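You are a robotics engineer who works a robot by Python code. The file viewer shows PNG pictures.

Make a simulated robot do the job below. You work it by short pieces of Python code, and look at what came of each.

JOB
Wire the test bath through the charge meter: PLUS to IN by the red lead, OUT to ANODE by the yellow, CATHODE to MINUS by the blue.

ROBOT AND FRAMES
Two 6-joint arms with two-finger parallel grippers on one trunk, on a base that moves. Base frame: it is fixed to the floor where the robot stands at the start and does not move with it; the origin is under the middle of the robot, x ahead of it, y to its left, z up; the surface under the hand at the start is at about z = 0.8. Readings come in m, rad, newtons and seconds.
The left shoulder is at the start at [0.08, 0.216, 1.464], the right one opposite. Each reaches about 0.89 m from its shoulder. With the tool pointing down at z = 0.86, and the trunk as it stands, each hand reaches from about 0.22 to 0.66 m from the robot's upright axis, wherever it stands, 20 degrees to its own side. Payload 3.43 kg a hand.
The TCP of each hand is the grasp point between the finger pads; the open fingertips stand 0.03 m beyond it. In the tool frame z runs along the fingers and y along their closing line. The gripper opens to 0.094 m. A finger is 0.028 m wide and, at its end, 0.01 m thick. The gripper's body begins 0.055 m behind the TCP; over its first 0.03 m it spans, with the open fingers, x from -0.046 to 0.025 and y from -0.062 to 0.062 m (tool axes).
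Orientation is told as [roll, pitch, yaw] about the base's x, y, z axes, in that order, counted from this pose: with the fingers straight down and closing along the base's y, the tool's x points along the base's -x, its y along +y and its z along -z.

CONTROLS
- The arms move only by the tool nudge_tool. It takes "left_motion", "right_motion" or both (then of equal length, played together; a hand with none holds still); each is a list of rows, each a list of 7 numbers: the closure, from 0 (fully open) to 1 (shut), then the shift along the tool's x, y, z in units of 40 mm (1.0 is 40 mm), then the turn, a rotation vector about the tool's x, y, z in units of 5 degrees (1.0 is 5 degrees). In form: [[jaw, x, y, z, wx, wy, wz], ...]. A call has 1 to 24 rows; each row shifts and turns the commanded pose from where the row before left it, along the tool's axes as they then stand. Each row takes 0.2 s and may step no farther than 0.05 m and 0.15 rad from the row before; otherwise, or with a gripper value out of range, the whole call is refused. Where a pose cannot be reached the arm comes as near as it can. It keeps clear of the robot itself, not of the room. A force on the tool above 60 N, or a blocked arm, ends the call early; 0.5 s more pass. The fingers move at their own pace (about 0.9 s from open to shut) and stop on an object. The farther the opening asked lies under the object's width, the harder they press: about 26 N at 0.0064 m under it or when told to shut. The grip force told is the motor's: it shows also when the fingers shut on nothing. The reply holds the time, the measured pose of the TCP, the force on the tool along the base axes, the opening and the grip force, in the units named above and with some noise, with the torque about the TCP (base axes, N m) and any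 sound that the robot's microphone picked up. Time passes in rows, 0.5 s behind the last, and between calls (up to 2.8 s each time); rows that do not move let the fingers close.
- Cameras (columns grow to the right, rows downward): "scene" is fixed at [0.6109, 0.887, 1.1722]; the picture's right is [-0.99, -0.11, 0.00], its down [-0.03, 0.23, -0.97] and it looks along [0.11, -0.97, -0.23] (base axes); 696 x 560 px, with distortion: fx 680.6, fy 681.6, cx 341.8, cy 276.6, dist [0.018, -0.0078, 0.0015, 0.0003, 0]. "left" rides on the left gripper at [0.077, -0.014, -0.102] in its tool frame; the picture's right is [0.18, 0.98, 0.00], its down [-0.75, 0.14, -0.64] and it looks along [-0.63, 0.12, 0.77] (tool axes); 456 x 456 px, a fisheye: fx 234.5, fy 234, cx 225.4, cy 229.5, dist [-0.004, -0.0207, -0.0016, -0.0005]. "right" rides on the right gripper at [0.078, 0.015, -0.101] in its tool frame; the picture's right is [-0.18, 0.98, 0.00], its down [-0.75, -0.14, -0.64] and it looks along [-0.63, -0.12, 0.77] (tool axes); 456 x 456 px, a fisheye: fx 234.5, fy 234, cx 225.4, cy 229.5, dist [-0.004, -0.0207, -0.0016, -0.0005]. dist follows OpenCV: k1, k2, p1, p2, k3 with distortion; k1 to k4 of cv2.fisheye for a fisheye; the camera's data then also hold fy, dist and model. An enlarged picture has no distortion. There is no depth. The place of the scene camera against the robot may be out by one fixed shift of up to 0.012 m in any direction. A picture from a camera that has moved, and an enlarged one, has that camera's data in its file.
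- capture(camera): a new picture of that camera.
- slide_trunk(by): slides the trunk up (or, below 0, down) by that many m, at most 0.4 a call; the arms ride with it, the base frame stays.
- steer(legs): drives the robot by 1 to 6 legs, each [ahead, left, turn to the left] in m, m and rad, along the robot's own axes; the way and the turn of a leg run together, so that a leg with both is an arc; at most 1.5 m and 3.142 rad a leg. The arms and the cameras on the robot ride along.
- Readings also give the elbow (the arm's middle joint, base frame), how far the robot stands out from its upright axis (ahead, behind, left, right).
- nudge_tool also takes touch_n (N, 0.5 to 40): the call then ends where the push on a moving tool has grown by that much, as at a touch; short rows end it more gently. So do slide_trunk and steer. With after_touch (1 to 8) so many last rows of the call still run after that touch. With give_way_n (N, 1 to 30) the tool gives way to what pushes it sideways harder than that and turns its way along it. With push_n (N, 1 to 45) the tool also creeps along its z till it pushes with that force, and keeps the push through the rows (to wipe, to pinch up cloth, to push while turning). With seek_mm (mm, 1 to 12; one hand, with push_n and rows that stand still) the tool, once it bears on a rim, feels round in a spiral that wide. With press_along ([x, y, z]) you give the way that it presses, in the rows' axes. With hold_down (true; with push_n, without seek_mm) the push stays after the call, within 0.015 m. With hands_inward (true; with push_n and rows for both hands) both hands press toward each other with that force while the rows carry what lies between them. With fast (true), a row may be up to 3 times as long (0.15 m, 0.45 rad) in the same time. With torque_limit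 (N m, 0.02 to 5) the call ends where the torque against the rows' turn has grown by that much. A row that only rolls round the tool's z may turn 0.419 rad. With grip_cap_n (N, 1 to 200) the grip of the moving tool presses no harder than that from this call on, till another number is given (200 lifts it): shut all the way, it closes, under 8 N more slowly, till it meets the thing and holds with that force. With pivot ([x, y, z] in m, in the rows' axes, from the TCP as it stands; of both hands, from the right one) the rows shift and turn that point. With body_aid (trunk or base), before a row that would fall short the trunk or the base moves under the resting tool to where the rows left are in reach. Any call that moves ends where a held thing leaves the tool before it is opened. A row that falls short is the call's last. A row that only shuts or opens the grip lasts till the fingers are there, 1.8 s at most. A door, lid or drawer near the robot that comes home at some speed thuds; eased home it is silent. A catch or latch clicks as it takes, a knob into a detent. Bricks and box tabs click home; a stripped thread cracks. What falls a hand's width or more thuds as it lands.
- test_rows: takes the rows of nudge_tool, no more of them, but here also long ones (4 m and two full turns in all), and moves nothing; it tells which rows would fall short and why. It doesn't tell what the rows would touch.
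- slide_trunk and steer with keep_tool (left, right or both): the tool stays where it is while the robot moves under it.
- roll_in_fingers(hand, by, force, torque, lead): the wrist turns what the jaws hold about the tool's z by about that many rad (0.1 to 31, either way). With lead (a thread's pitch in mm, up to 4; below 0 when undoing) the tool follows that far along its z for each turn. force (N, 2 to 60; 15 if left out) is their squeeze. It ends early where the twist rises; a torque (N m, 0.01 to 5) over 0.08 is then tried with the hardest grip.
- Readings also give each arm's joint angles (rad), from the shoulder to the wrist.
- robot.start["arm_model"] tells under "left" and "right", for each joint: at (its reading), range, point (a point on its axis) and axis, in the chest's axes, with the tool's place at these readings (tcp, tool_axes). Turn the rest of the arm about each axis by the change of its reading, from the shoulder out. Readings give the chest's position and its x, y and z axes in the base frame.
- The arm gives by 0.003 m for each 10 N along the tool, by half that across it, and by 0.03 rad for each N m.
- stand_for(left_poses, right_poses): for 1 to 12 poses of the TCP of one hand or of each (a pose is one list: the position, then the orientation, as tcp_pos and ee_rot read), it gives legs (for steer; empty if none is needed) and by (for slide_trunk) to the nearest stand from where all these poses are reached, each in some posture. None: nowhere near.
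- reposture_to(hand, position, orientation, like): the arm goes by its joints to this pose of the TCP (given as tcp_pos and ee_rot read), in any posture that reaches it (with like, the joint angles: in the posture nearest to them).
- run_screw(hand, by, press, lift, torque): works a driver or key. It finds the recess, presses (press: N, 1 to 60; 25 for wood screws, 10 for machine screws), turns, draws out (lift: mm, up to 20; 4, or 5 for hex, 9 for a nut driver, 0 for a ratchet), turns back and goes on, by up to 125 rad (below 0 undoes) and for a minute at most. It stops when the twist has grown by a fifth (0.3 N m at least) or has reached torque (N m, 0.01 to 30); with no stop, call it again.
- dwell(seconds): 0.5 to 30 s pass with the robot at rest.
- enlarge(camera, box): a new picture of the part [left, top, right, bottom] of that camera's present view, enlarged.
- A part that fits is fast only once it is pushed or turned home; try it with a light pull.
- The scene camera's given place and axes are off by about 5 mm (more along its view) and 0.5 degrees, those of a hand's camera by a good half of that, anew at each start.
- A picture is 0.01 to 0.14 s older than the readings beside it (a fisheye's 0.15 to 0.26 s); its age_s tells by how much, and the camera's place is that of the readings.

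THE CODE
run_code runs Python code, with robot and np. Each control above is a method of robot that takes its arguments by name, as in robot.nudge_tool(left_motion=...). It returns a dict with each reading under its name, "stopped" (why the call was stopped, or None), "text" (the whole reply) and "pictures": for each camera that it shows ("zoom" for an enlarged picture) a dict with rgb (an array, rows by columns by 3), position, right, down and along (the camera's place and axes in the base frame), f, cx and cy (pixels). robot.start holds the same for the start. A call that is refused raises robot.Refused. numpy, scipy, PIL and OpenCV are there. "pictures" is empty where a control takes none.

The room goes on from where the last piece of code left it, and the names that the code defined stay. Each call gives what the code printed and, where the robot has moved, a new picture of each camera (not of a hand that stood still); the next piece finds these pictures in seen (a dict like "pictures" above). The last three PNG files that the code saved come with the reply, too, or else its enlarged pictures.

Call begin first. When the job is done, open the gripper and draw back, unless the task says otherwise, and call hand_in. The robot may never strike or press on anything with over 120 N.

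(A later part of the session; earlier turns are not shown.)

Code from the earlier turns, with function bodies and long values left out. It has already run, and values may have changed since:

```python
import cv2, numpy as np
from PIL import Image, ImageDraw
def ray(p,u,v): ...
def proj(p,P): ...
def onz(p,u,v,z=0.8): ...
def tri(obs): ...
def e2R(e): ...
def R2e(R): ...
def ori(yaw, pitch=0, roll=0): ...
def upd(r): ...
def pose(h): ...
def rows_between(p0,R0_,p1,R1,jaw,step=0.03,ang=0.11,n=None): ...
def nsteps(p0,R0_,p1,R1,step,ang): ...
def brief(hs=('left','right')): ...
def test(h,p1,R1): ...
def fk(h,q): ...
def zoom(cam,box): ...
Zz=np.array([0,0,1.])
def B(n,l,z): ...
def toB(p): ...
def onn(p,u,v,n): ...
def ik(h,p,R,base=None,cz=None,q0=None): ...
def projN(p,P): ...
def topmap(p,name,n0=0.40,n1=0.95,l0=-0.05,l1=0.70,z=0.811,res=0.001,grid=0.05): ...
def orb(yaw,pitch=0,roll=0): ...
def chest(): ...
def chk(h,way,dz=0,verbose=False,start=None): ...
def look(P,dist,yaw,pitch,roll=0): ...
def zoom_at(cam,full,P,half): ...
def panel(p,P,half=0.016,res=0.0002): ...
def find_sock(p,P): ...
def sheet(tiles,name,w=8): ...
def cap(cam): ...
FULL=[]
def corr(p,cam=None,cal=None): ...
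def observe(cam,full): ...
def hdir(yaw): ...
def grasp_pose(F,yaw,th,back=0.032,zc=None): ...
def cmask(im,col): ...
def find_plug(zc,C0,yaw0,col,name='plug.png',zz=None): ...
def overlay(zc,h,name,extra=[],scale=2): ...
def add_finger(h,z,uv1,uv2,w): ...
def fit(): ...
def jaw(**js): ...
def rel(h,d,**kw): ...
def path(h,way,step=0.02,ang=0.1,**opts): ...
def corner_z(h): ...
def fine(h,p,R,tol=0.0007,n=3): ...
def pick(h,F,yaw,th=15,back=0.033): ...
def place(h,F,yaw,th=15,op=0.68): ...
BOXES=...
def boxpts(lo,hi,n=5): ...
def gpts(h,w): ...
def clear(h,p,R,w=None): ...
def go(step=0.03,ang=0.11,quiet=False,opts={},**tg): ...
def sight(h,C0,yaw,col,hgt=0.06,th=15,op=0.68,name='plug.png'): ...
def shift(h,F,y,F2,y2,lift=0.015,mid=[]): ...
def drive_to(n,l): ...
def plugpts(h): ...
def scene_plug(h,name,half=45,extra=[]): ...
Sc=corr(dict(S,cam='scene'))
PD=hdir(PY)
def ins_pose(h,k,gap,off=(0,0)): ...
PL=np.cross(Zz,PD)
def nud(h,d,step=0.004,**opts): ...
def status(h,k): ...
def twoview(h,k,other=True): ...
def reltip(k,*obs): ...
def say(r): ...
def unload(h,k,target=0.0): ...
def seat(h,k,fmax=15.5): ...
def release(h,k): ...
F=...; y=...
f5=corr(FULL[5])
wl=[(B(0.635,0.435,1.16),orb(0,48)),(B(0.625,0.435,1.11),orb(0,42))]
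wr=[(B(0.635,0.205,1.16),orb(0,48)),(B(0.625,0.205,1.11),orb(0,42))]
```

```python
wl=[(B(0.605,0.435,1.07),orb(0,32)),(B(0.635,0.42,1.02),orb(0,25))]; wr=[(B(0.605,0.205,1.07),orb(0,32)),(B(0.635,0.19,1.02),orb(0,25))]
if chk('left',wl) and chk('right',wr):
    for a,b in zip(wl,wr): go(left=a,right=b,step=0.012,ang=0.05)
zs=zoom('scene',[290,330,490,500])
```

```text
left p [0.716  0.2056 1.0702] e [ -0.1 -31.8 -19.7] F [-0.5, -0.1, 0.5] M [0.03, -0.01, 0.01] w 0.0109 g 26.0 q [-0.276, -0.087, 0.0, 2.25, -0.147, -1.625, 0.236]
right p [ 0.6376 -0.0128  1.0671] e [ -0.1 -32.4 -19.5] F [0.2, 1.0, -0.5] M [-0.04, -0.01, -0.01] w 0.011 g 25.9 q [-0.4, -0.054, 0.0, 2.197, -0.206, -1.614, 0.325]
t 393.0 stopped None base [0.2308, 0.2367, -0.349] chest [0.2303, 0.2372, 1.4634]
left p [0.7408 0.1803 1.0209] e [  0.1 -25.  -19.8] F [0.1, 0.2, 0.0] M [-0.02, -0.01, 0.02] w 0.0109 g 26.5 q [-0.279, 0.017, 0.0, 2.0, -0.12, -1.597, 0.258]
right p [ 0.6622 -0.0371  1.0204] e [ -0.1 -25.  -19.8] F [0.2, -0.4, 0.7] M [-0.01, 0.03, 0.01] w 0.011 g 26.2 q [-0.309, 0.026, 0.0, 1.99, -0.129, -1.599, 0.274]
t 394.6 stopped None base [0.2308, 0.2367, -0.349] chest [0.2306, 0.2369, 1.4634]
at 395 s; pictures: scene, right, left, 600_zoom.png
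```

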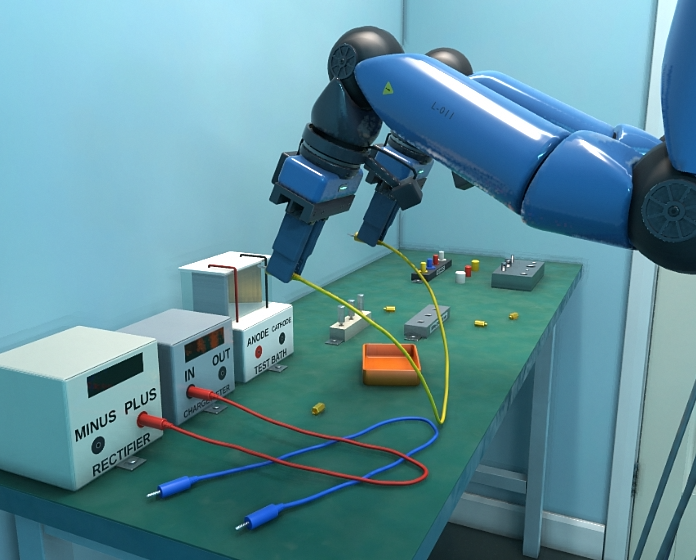

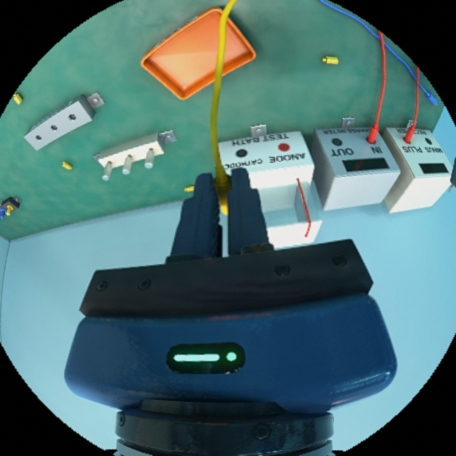

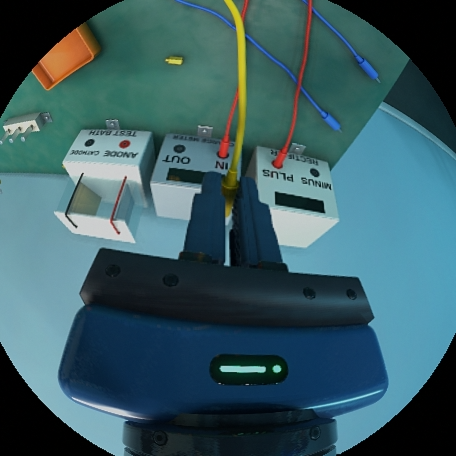

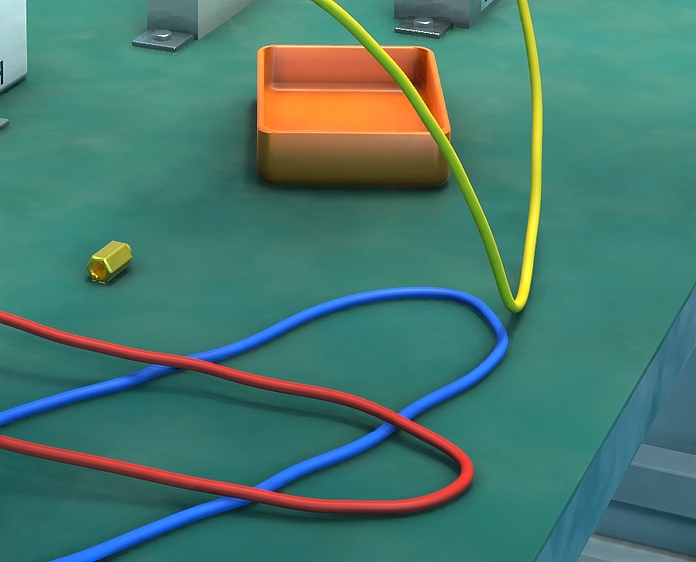

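```python
pi,Ri=ins_pose('left','OUT',0.034); print(toB(pi),clear('left',pi,Ri),clear('left',*ins_pose('left','OUT',-0.002)))
wl=[(B(0.685,0.385,0.94),orb(0,19)),(pi,Ri)]; wr=[(B(0.67,0.165,0.99),orb(0,24)),(B(0.68,0.15,0.96),orb(8,22))]
print(clear('right',*wr[1]))
if chk('left',wl+[ins_pose('left','OUT',-0.012)],verbose=True) and chk('right',wr):
    for a,b in zip(wl,wr): go(left=a,right=b,step=0.012,ang=0.05)
    fine('left',pi,Ri); nud('left',PD*0.015); upd(robot.dwell(seconds=0.6)); status('left','OUT'); zs,zo=twoview('left','OUT')
```

```text
[0.7209 0.3586 0.8629] ('meter', 0.034, 0.0293) ('meter', 0.0006, 0.0293)
('pins', 0.0774, 0.1259)
left [0.685 0.385 0.94 ] err 0 margin 0.46 [-0.31  0.18  0.    1.57 -0.1  -1.43  0.31] elbow [0.315  0.4843 1.114 ]
left [0.7209 0.3586 0.8629] err 0 margin 0.68 [-0.33  0.38  0.    1.06 -0.1  -1.19  0.38] elbow [0.3757 0.4605 1.1401]
left [0.7669 0.3593 0.8629] err 0 margin 0.74 [-0.3   0.55  0.    0.77 -0.09 -1.08  0.36] elbow [0.4292 0.4489 1.1747]
left p [0.7748 0.1296 0.9413] e [ -0.2 -19.  -19.9] F [-0.1, -0.5, -0.3] M [-0.01, -0.01, -0.03] w 0.0109 g 26.0 q [-0.312, 0.185, 0.0, 1.566, -0.099, -1.435, 0.312]
right p [ 0.6869 -0.0711  0.9896] e [  0.1 -23.8 -20. ] F [-0.2, 0.5, -0.4] M [0.04, 0.02, 0.04] w 0.011 g 26.1 q [-0.218, 0.087, 0.0, 1.822, -0.086, -1.503, 0.204]
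t 396.8 stopped None base [0.2308, 0.2367, -0.349] chest [0.2305, 0.2367, 1.4634]
left p [0.8019 0.092  0.8626] e [  0.3 -15.4 -19. ] F [0.7, 0.0, -0.1] M [0.0, 0.04, -0.01] w 0.0109 g 26.3 q [-0.337, 0.386, 0.0, 1.045, -0.103, -1.182, 0.384]
right p [ 0.6904 -0.0887  0.9606] e [ -0.1 -21.9 -12. ] F [-0.3, -0.5, -0.1] M [0.01, 0.01, 0.0] w 0.011 g 25.9 q [-0.145, 0.108, 0.0, 1.716, -0.002, -1.443, 0.0]
t 398.9 stopped None base [0.2308, 0.2367, -0.349] chest [0.2302, 0.2373, 1.4634]
tip along/left/up mm [-5.6  0.5 -1.6] F along/left/up [ 0.2 -0.3 -0.5] w 0.0109
a.png [313.9 240.6] a.png [279.7 220.4] 
b.png [172.3 220.8] b.png [153.4 253.7]
at 404 s; pictures: scene, right, left, a.png, b.png
```

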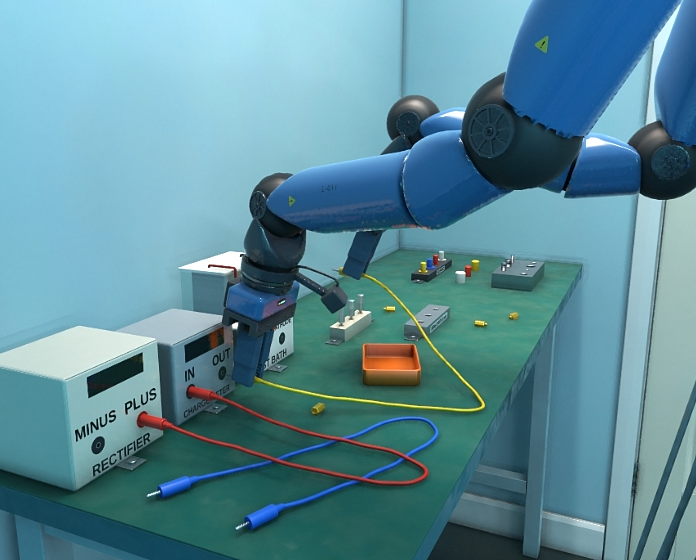

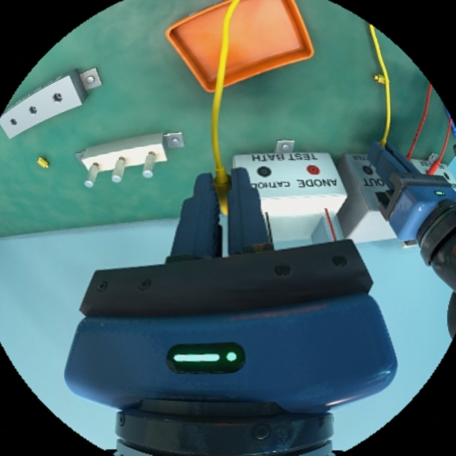

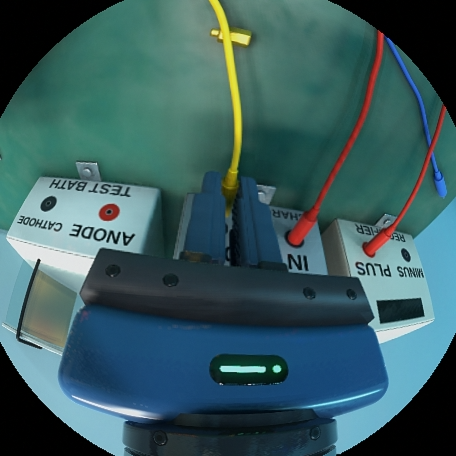

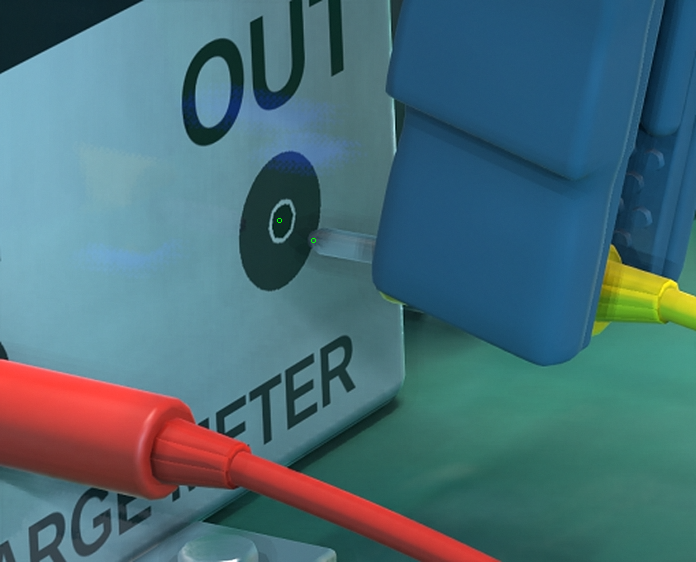

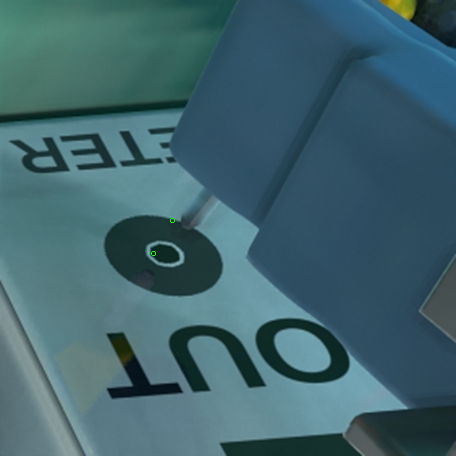

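```python
x=reltip('OUT',(zs,(323,242),(282,221)),(zo,(188,221),(165,253)))
nud('left',(PD*(-4.3-x[0])-PL*x[1]-Zz*x[2])*0.001,step=0.002); upd(robot.dwell(seconds=0.6)); status('left','OUT'); zs,zo=twoview('left','OUT')
```

```text
tip along/left/up mm [-6.44  0.52 -1.31] res [-0.21 -0.28 -0.06 -0.38]
tip along/left/up mm [-3.6  0.8 -0.4] F along/left/up [0.2 0.1 0.4] w 0.0109
a.png [299.3 230. ] a.png [279.7 220.4] 
b.png [169.6 235.5] b.png [153.4 253.9]
at 405 s; pictures: scene, a.png, b.png
```

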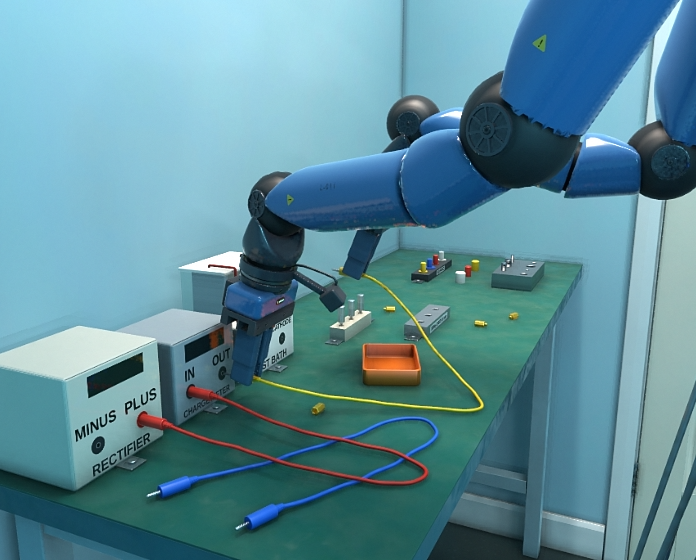

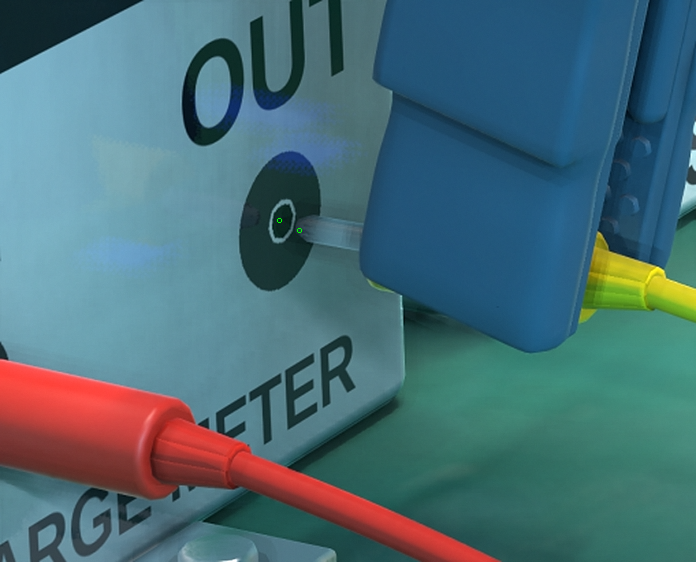

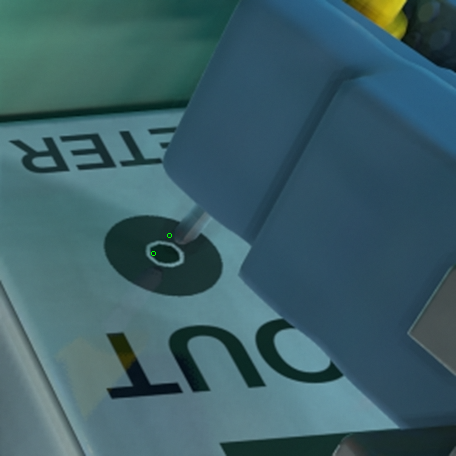

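```python
x=reltip('OUT',(zs,(311,229),(282,221)),(zo,(181,236),(165,253)))
def start(h,k):
    F0,d=plugpts(h); r=nud(h,PD*0.008,step=0.001,touch_n=5); say(r); upd(robot.dwell(seconds=0.6)); status(h,k)
    F1,d=plugpts(h); adv=(F1-F0)@PD; print('advanced',round(adv*1000,1)); return adv>0.0058 and not r['stopped']
if np.abs(x[1:]).max()>0.45: nud('left',(-PL*x[1]-Zz*x[2])*0.001)
if start('left','OUT'): seat('left','OUT')
zs,zo=twoview('left','OUT')
```

```text
tip along/left/up mm [-4.34  0.08 -0.05] res [-0.2  -0.26 -0.06 -0.36]
tip along/left/up mm [3.7 0.1 0.3] F along/left/up [-2.  -0.8  0.1] w 0.0109
advanced 7.3
tip along/left/up mm [ 5.  -0.3  0.7] F along/left/up [-3.1 -1.9 -1.1] w 0.0109
tip along/left/up mm [ 7.2 -0.2 -0.7] F along/left/up [-4.4 -1.9 -0.5] w 0.0109
tip along/left/up mm [ 8.9 -0.3 -0.4] F along/left/up [-7.7 -2.3  2.4] w 0.0109
tip along/left/up mm [ 9.8 -0.6  0.3] F along/left/up [-12.   -0.4   0.7] w 0.0109
['heard: snap']
tip along/left/up mm [13.3  0.6  0.1] F along/left/up [-9.7 -0.3  0.7] w 0.0109
tip along/left/up mm [13.4  0.6 -0.2] F along/left/up [-13.6  -0.6   2.9] w 0.0109
tip along/left/up mm [13.4  0.5 -0.2] F along/left/up [-15.5   1.    2.4] w 0.0109
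tip along/left/up mm [14.1 -0.5 -1.5] F along/left/up [-20.7  -0.3   5.5] w 0.0109
a.png [193.  212.7] a.png [279.7 220.4] 
b.png [101.3 308.5] b.png [154.  255.8]
at 420 s; pictures: scene, right, left, a.png, b.png
```

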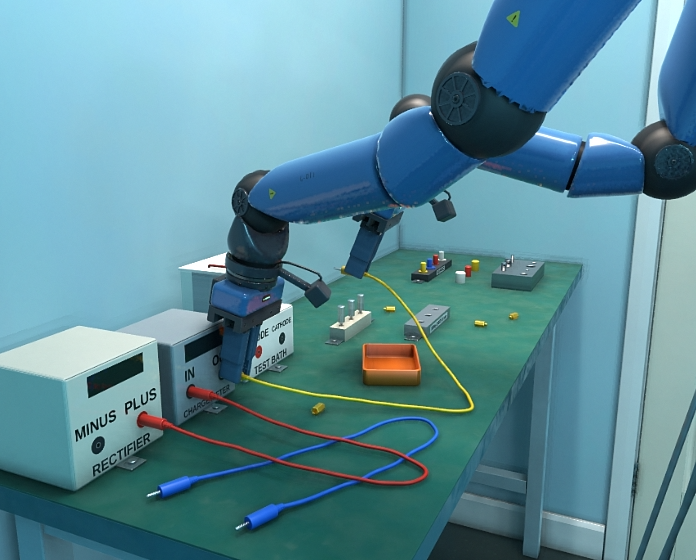

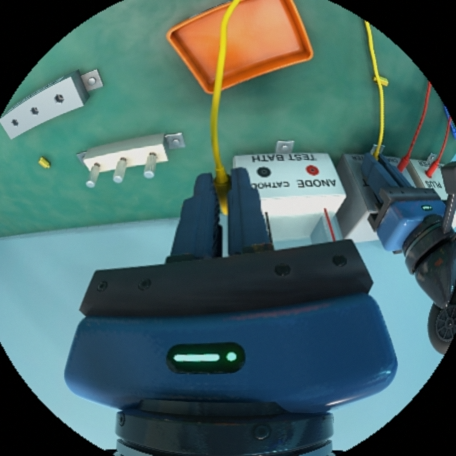

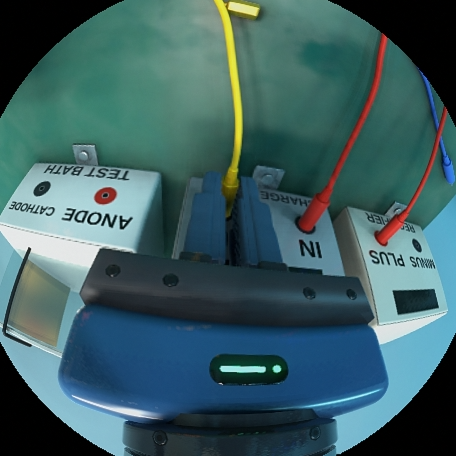

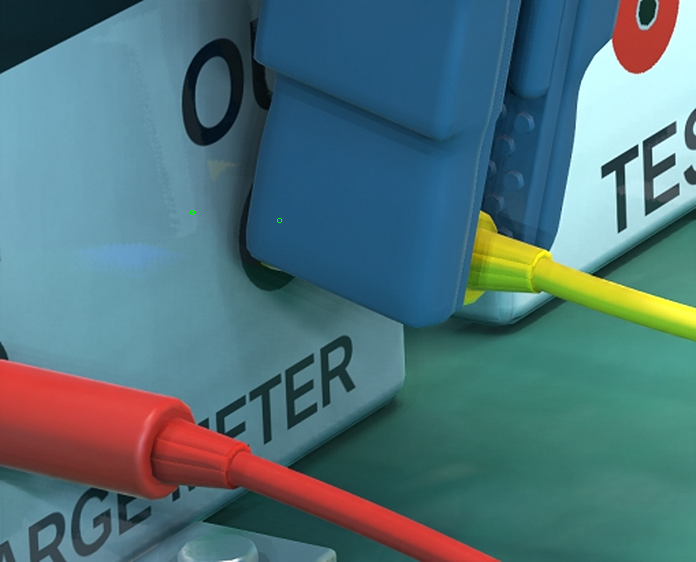

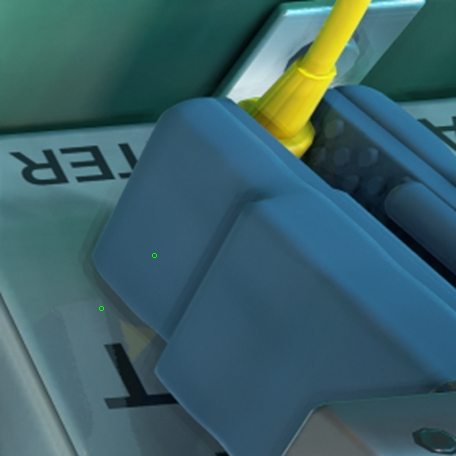

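```python
release('left','OUT'); Image.open('a.png').save('c.png')
wl=[(B(0.70,0.42,1.0),orb(0,22)),(B(0.745,0.47,1.09),orb(-35,25))]
if chk('left',wl,verbose=True): path('left',wl,step=0.025)
pi,Ri=ins_pose('right','ANODE',0.034); print(clear('right',pi,Ri),clear('right',*ins_pose('right','ANODE',-0.002)))
wr=[(B(0.69,0.225,0.95),orb(2,20)),(B(0.705,0.27,0.92),orb(1,17)),(pi,Ri)]
if chk('right',wr+[ins_pose('right','ANODE',-0.012)],verbose=True):
    path('right',wr,step=0.012); fine('right',pi,Ri)
    nud('right',PD*0.015); upd(robot.dwell(seconds=0.6)); status('right','ANODE'); zs,zo=twoview('right','ANODE')
```

```text
tip along/left/up mm [14.1 -0.3 -1.3] F along/left/up [-12.3  -0.8   1.2] w 0.0109
tip along/left/up mm [14.2 -0.5 -1.1] F along/left/up [-6.9  0.6  0.2] w 0.0109
tip along/left/up mm [14.1 -0.5 -0.9] F along/left/up [-3.1 -1.5 -1.8] w 0.0109
tip along/left/up mm [14.1 -0.5 -0.8] F along/left/up [-1.8 -0.2 -2.3] w 0.0109
tip along/left/up mm [14.2 -0.5 -0.7] F along/left/up [-1.3 -0.2  1.5] w 0.0109
left p [0.8329 0.0809 0.8634] e [ -0.2 -14.6 -18.7] F [0.1, 0.1, 0.6] M [0.0, -0.01, 0.0] w 0.0279 g 0.0 q [-0.309, 0.511, 0.0, 0.841, -0.089, -1.114, 0.365]
t 426.8 stopped None base [0.2308, 0.2367, -0.349] chest [0.2302, 0.2391, 1.4635]
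left [0.7  0.42 1.  ] err 0 margin 0.46 [-0.23  0.2   0.    1.72 -0.09 -1.55  0.22] elbow [0.3209 0.4929 1.1157]
left [0.745 0.47  1.09 ] err 0 margin 0.26 [ 0.01  0.38  0.    1.75  0.25 -1.75 -0.52] elbow [0.3843 0.5187 1.1405]
left p [0.8608 0.1844 1.0906] e [  0.3 -25.1 -54.8] F [-0.1, -0.2, 0.2] M [-0.01, -0.02, 0.0] w 0.0279 g 0.0 q [0.0, 0.379, 0.0, 1.744, 0.243, -1.747, -0.515]
t 432.3 stopped None base [0.2308, 0.2367, -0.349] chest [0.2303, 0.2394, 1.4635]
at [0.7474 0.4651 1.0906]
('tray', 0.03, 0.0304) ('bath', 0.0032, 0.0304)
right [0.69  0.225 0.95 ] err 0 margin 0.57 [-0.33  0.2   0.    1.57 -0.1  -1.43  0.28] elbow [0.3177 0.1217 1.1162]
right [0.705 0.27  0.92 ] err 0 margin 0.61 [-0.41  0.32  0.    1.32 -0.11 -1.36  0.39] elbow [0.3508 0.1449 1.1311]
right [0.7203 0.2698 0.864 ] err 0 margin 0.73 [-0.39  0.42  0.    1.   -0.1  -1.18  0.39] elbow [0.3816 0.1544 1.1473]
right [0.7663 0.2705 0.864 ] err 0 margin 0.64 [-0.36  0.61  0.    0.67 -0.1  -1.04  0.37] elbow [0.4376 0.1689 1.188 ]
right p [0.7684 0.0112 0.8648] e [ -0.1 -15.2 -18.6] F [0.6, 0.7, 0.5] M [0.03, 0.01, 0.0] w 0.011 g 26.0 q [-0.391, 0.408, 0.0, 1.016, -0.101, -1.178, 0.391]
t 436.1 stopped None base [0.2308, 0.2367, -0.349] chest [0.2312, 0.2384, 1.4643]
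at [0.7192 0.2708 0.8648]
tip along/left/up mm [-7.8  1.2 -0.7] F along/left/up [-0.3 -0.3 -0.7] w 0.011
a.png [336.2 244.4] a.png [292.9 229. ] 
b.png [256.9 241. ] b.png [281.7 278.8]
at 439 s; pictures: scene, right, left, c.png, a.png, b.png
```

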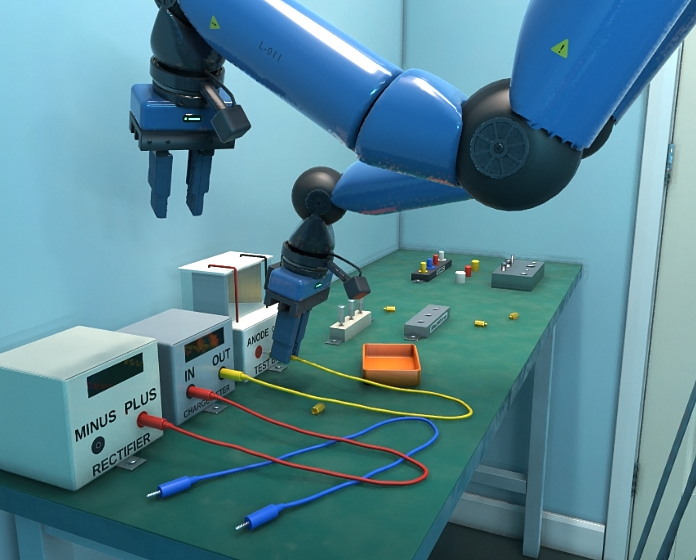

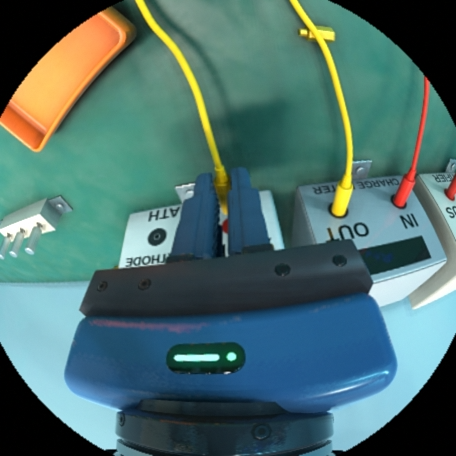

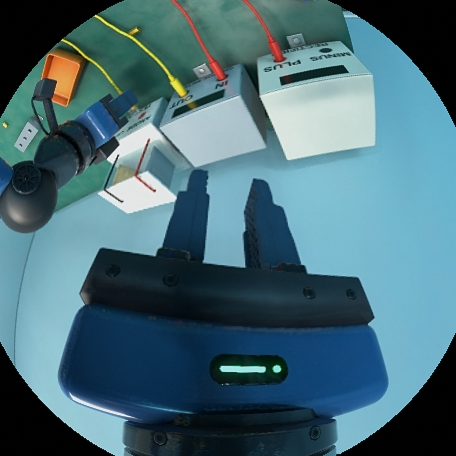

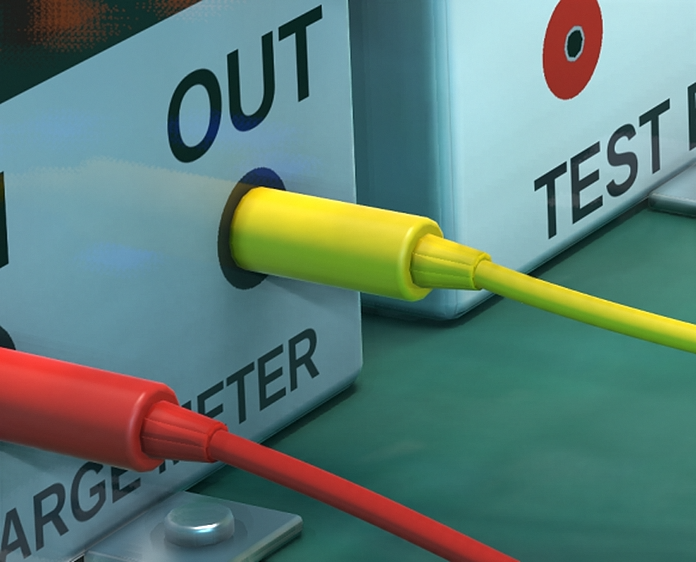

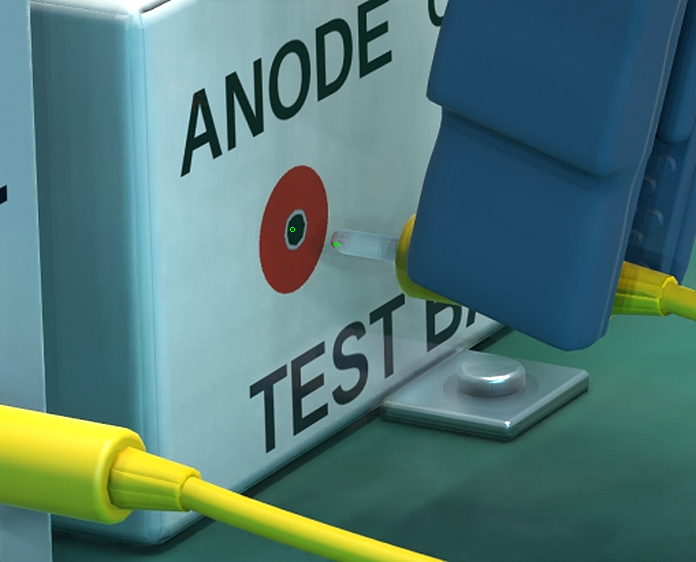

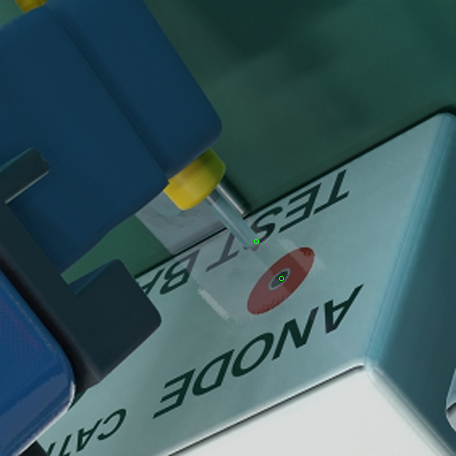

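```python
x=reltip('ANODE',(zs,(343,242),(295,230)),(zo,(250,241),(280,280)))
nud('right',(PD*(-4.3-x[0])-PL*x[1]-Zz*x[2])*0.001,step=0.002); upd(robot.dwell(seconds=0.6)); status('right','ANODE'); zs,zo=twoview('right','ANODE')
```

```text
tip along/left/up mm [-8.79  1.05 -0.05] res [ 0.18 -0.02  0.17  0.04]
tip along/left/up mm [-1.1 -1.3 -1.2] F along/left/up [-0.2  0.3 -0.4] w 0.011
a.png [304.4 235.3] a.png [292.9 229. ] 
b.png [274.6 273.1] b.png [281.7 279. ]
at 441 s; pictures: scene, right, a.png, b.png
```

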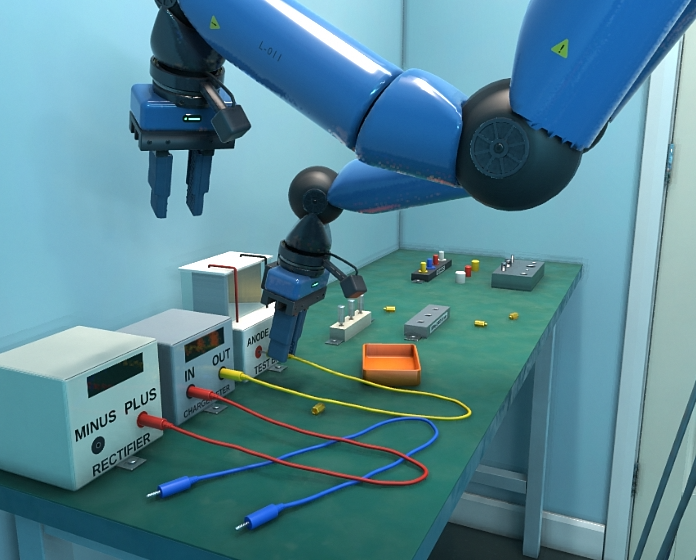

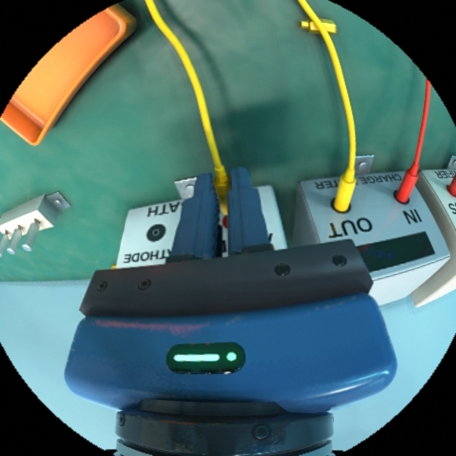

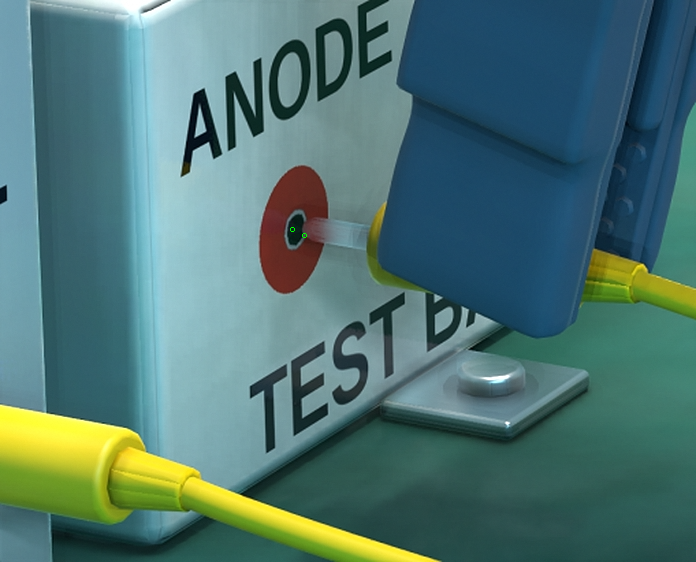

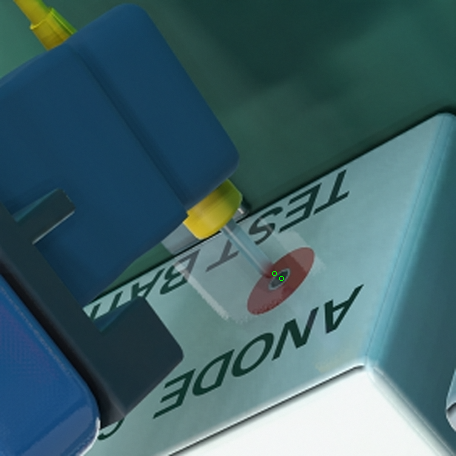

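```python
x=reltip('ANODE',(zs,(315,229),(295,230)),(zo,(267,270),(280,280)))
if np.abs(x[1:]).max()>0.45: nud('right',(-PL*x[1]-Zz*x[2])*0.0008)
if start('right','ANODE'): seat('right','ANODE',14.5)
zs,zo=twoview('right','ANODE')
```

```text
tip along/left/up mm [-2.96 -0.48  0.45] res [-0.05  0.01 -0.05 -0.01]
["stopped in row 8 (right hand): the force on the tool changed by as much as was asked; the commanded pose now lies on the row's line, as far along as the tool got"]
tip along/left/up mm [ 5.5 -0.1 -0.5] F along/left/up [0.7 2.7 0.8] w 0.011
advanced 6.7
a.png [260.  226.2] a.png [292.9 229. ] 
b.png [304.3 300.3] b.png [283.6 278.9]
at 444 s; pictures: scene, right, a.png, b.png
```

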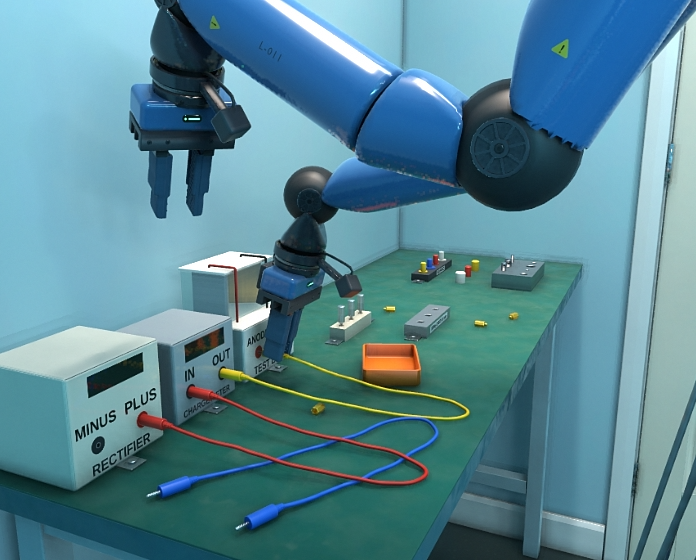

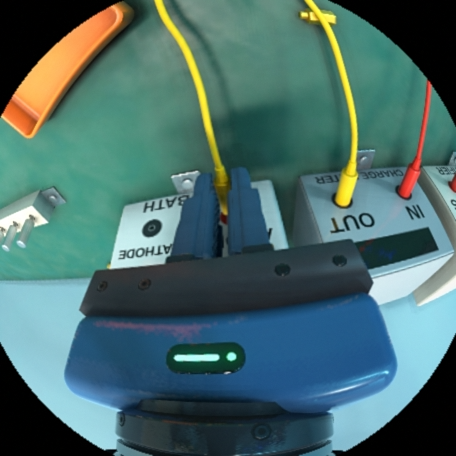

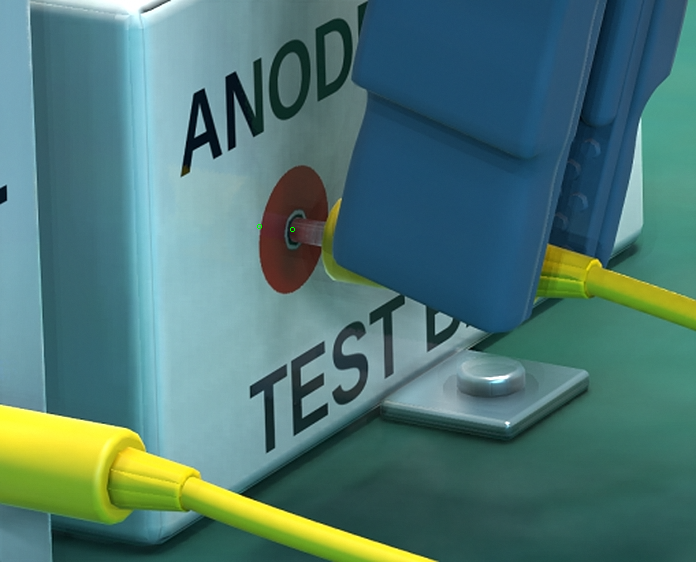

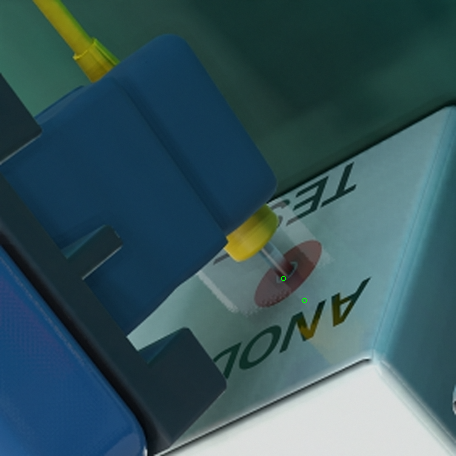

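```python
seat('right','ANODE',14.5); zs,zo=twoview('right','ANODE')
```

```text
tip along/left/up mm [ 6.3  0.6 -0.6] F along/left/up [-3.1  1.   2.9] w 0.011
tip along/left/up mm [ 8.2 -0.2  0.8] F along/left/up [-6.7  1.2  2.7] w 0.011
tip along/left/up mm [ 9.  -1.  -1.7] F along/left/up [-9.2  2.8  3.7] w 0.011
tip along/left/up mm [ 9.7  0.  -2.5] F along/left/up [-11.9   0.5   3.2] w 0.011
['heard: snap']
tip along/left/up mm [12.9  0.2 -2.2] F along/left/up [-9.1  1.8  1. ] w 0.011
tip along/left/up mm [13.   0.1 -2.3] F along/left/up [-12.6   1.6   2.6] w 0.011
tip along/left/up mm [13.1  0.2 -2.3] F along/left/up [-15.9   2.9   3.5] w 0.011
a.png [213.6 231.1] a.png [292.9 229. ] 
b.png [337.  326.3] b.png [286.7 281.5]
at 455 s; pictures: scene, right, a.png, b.png
```

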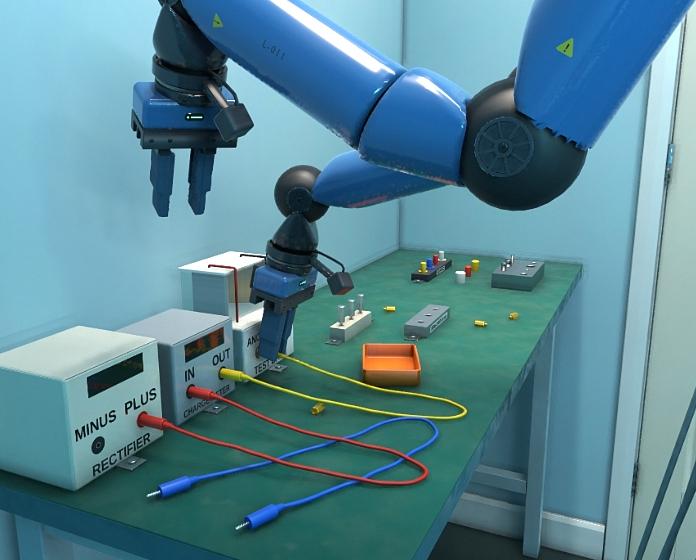

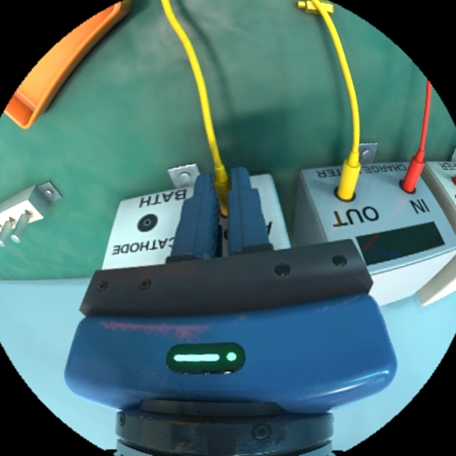

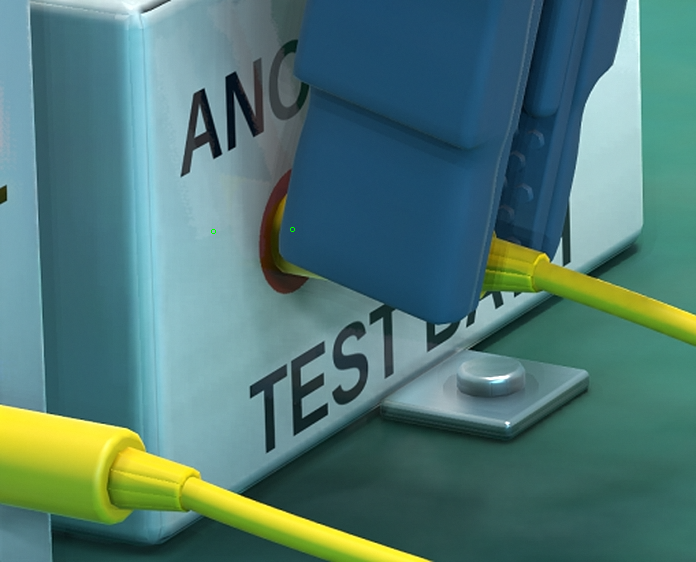

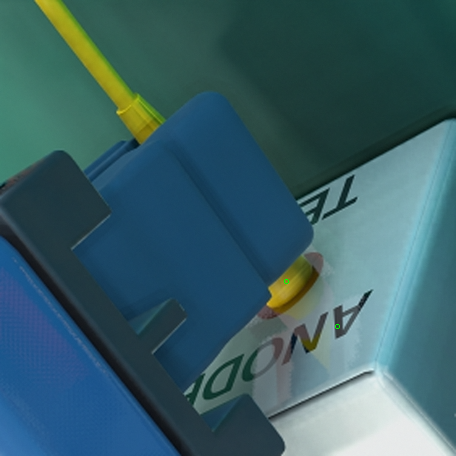

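```python
release('right','ANODE')
wr=[(B(0.68,0.24,1.0),orb(0,22)),(B(0.66,0.14,1.08),orb(0,35))]
if chk('right',wr): path('right',wr,step=0.025)
wl=[(B(0.70,0.45,1.0),orb(0,15))]
if chk('left',wl): path('left',wl,step=0.025)
upd(robot.dwell(seconds=0.5)); f=cap('left'); topmap(corr(f),'m0.png',n0=0.40,n1=0.82,l0=0.1,l1=0.66,z=0.806,res=0.0007)
S1=cap('scene'); topmap(corr(S1),'m1.png',n0=0.40,n1=0.82,l0=0.1,l1=0.66,z=0.806,res=0.0007)
```

```text
tip along/left/up mm [13.2  0.2 -2.3] F along/left/up [-12.2   0.5   1.2] w 0.011
tip along/left/up mm [13.1  0.  -2.2] F along/left/up [-2.9  1.6 -1.5] w 0.011
tip along/left/up mm [13.1  0.1 -2.2] F along/left/up [-2.3  0.6 -4.5] w 0.011
tip along/left/up mm [13.1  0.  -2.1] F along/left/up [-1.2  0.1 -2.6] w 0.011
tip along/left/up mm [13.1  0.  -2.1] F along/left/up [-1.1 -0.2 -2.9] w 0.011
tip along/left/up mm [13.1  0.  -2.1] F along/left/up [-0.   0.1 -1.6] w 0.011
right p [ 0.802  -0.0015  0.864 ] e [  0.4 -14.8 -19. ] F [0.8, -0.2, -0.5] M [0.03, -0.01, 0.0] w 0.0282 g 0.0 q [-0.363, 0.552, 0.0, 0.777, -0.091, -1.082, 0.374]
t 462.3 stopped None base [0.2308, 0.2367, -0.349] chest [0.2314, 0.2378, 1.4641]
right p [ 0.6666 -0.0905  1.081 ] e [ -0.5 -35.2 -19.7] F [-0.4, -0.1, 0.1] M [0.02, 0.01, -0.04] w 0.0282 g 0.1 q [-0.176, 0.023, 0.0, 2.14, -0.103, -1.557, 0.138]
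t 467.6 stopped None base [0.2308, 0.2367, -0.349] chest [0.2314, 0.2378, 1.4641]
at [0.6578 0.1407 1.081 ]
left p [0.8123 0.1872 0.9977] e [ -0.2 -15.  -19.9] F [0.1, -0.5, -0.2] M [0.02, 0.01, 0.03] w 0.0279 g 0.1 q [-0.145, 0.248, 0.0, 1.674, -0.035, -1.663, 0.141]
t 469.5 stopped None base [0.2308, 0.2367, -0.349] chest [0.2312, 0.2376, 1.4641]
at [0.7009 0.4513 0.9977]
at 470 s; pictures: scene, right, left, a.png, m0.png, m1.png
```

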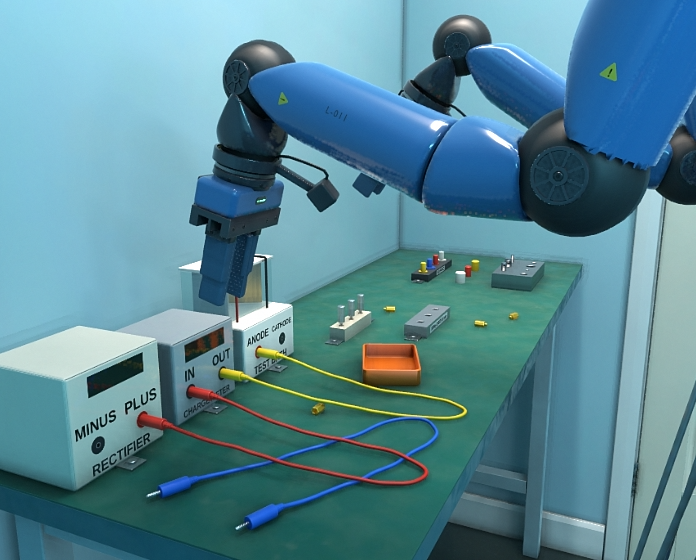

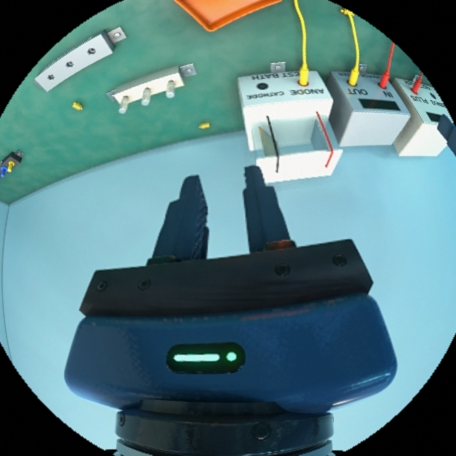

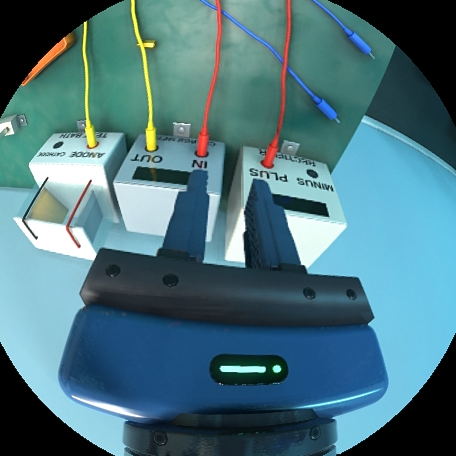

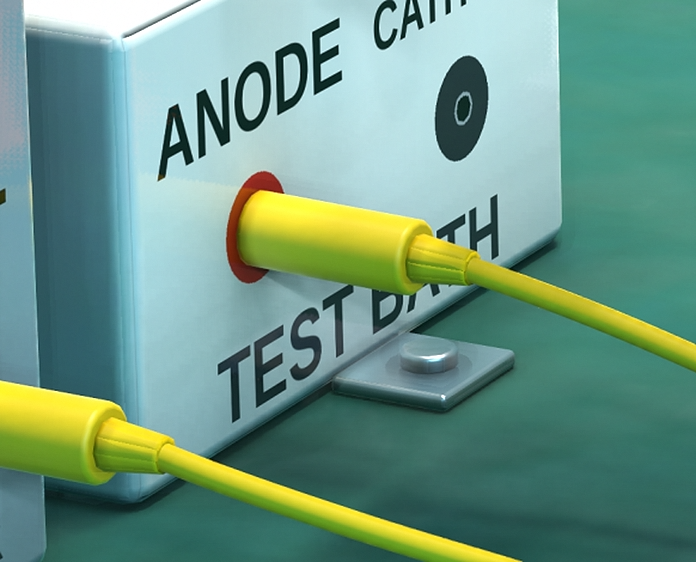

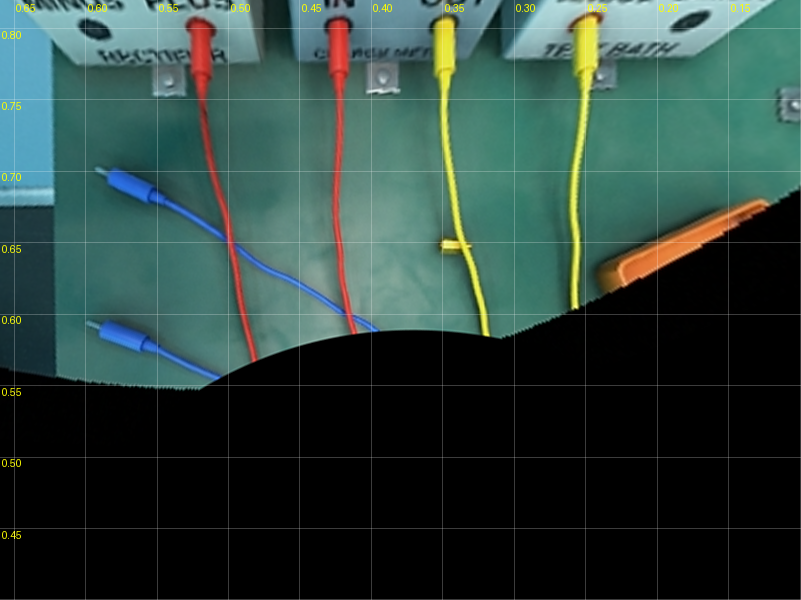

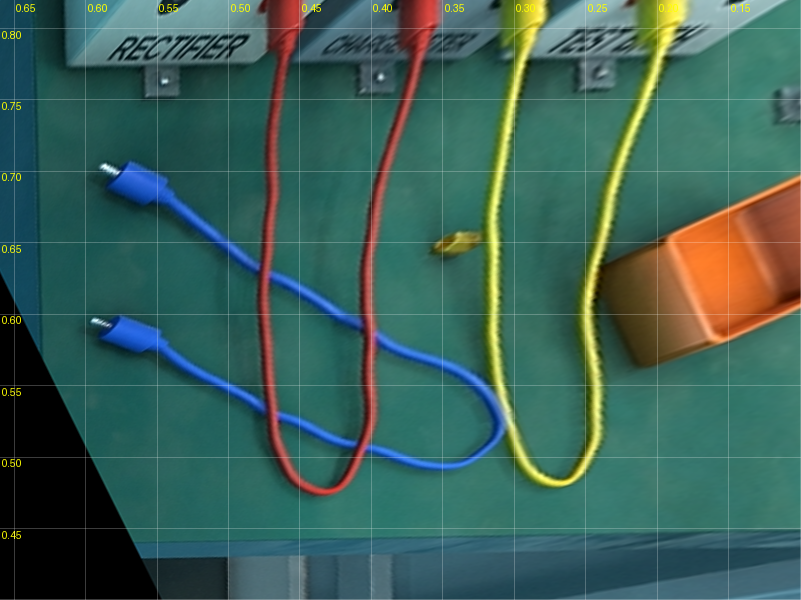

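```python
wl=[(B(0.62,0.50,1.05),orb(0,30))]
if chk('left',wl): path('left',wl,step=0.025)
drive_to(0.137,0.49); upd(robot.slide_trunk(by=-0.04)); brief()
gB=grasp_pose(B(0.592,0.59,0),70,15); gA=grasp_pose(B(0.698,0.585,0),70,15)
hB=(B(0.52,0.68,0.87),orb(50,18))
print(chk('left',[(gB[0]+[0,0,0.06],gB[1]),gB,hB,(B(0.50,0.82,0.92),orb(40,25))],verbose=True))
print(chk('right',[(B(0.66,0.45,0.98),orb(40,20)),(gA[0]+[0,0,0.06],gA[1]),gA,(B(0.63,0.68,0.90),orb(55,25))],verbose=True), clear('right',*gA,0.03))
```

```text
left p [0.7516 0.2594 1.0533] e [  0.2 -30.  -19.8] F [-0.5, -0.4, 1.2] M [0.02, 0.03, 0.0] w 0.0279 g 0.1 q [-0.058, -0.077, 0.0, 2.185, -0.035, -1.587, 0.054]
t 472.0 stopped None base [0.2308, 0.2367, -0.349] chest [0.231, 0.238, 1.4641]
at [0.6193 0.4987 1.0533]
left p [0.8208 0.4453 1.0513] e [ -0.3 -29.9 -19.8] F [-0.3, 0.4, 0.3] M [0.0, 0.03, -0.01] w 0.0279 g 0.1 q [-0.056, -0.077, 0.0, 2.183, -0.033, -1.587, 0.054]
right p [0.7344 0.0952 1.083 ] e [ -0.7 -35.  -19.7] F [1.0, 0.9, 0.1] M [-0.06, -0.01, -0.04] w 0.0282 g 0.0 q [-0.175, 0.024, 0.0, 2.138, -0.103, -1.559, 0.14]
t 473.6 stopped None base [0.2978, 0.4214, -0.359] chest [0.3001, 0.4267, 1.4643]
[0.1378 0.5031 1.4643] [0.6214 0.697  1.0513] [0.6587 0.3383 1.083 ]
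left p [0.8195 0.4402 1.013 ] e [  0.2 -29.9 -19.9] F [-0.7, -0.5, -0.5] M [-0.02, 0.02, -0.01] w 0.0279 g 0.0 q [-0.058, -0.08, 0.0, 2.176, -0.035, -1.576, 0.056]
right p [0.7334 0.09   1.0418] e [ -0.3 -35.1 -19.9] F [-0.3, 0.3, 0.2] M [0.02, 0.01, -0.01] w 0.0282 g 0.2 q [-0.173, 0.023, 0.0, 2.133, -0.099, -1.552, 0.138]
t 474.7 stopped None base [0.2978, 0.4212, -0.359] chest [0.2971, 0.421, 1.427]
left [0.583  0.5653 0.8946] err 0 margin 0.22 [-0.51  0.12  0.    1.63 -0.26 -1.79  1.68] elbow [0.2872 0.6727 1.0717]
left [0.583  0.5653 0.8346] err 0 margin 0.31 [-0.51  0.12  0.    1.44 -0.26 -1.61  1.73] elbow [0.2887 0.6718 1.0721]
left [0.52 0.68 0.87] err 0 margin 0.39 [-0.29 -0.23  0.    1.91 -0.29 -1.56  1.16] elbow [0.1736 0.7254 1.066 ]
left [0.5  0.82 0.92] err 0 margin 0.42 [ 0.25 -0.37  0.    2.15 -0.19 -1.39  0.46] elbow [0.1244 0.6888 1.076 ]
True
right [0.66 0.45 0.98] err 0 margin 0.35 [-0.32  0.19  0.    1.79  0.13 -1.66 -0.36] elbow [0.3151 0.3124 1.0784]
right [0.689  0.5603 0.8946] err 0 margin 0.42 [-0.48  0.45  0.    1.16  0.18 -1.42 -0.76] elbow [0.3863 0.3669 1.1176]
right [0.689  0.5603 0.8346] err 0 margin 0.69 [-0.48  0.5   0.    0.89  0.19 -1.2  -0.81] elbow [0.3979 0.3728 1.126 ]
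right [0.63 0.68 0.9 ] err 0 margin 0.79 [-0.74  0.39  0.    1.23  0.1  -1.2  -0.24] elbow [0.3431 0.3957 1.1062]
True ('rect', 0.0263, 0.001)
at 475 s; pictures: scene, right, left
```

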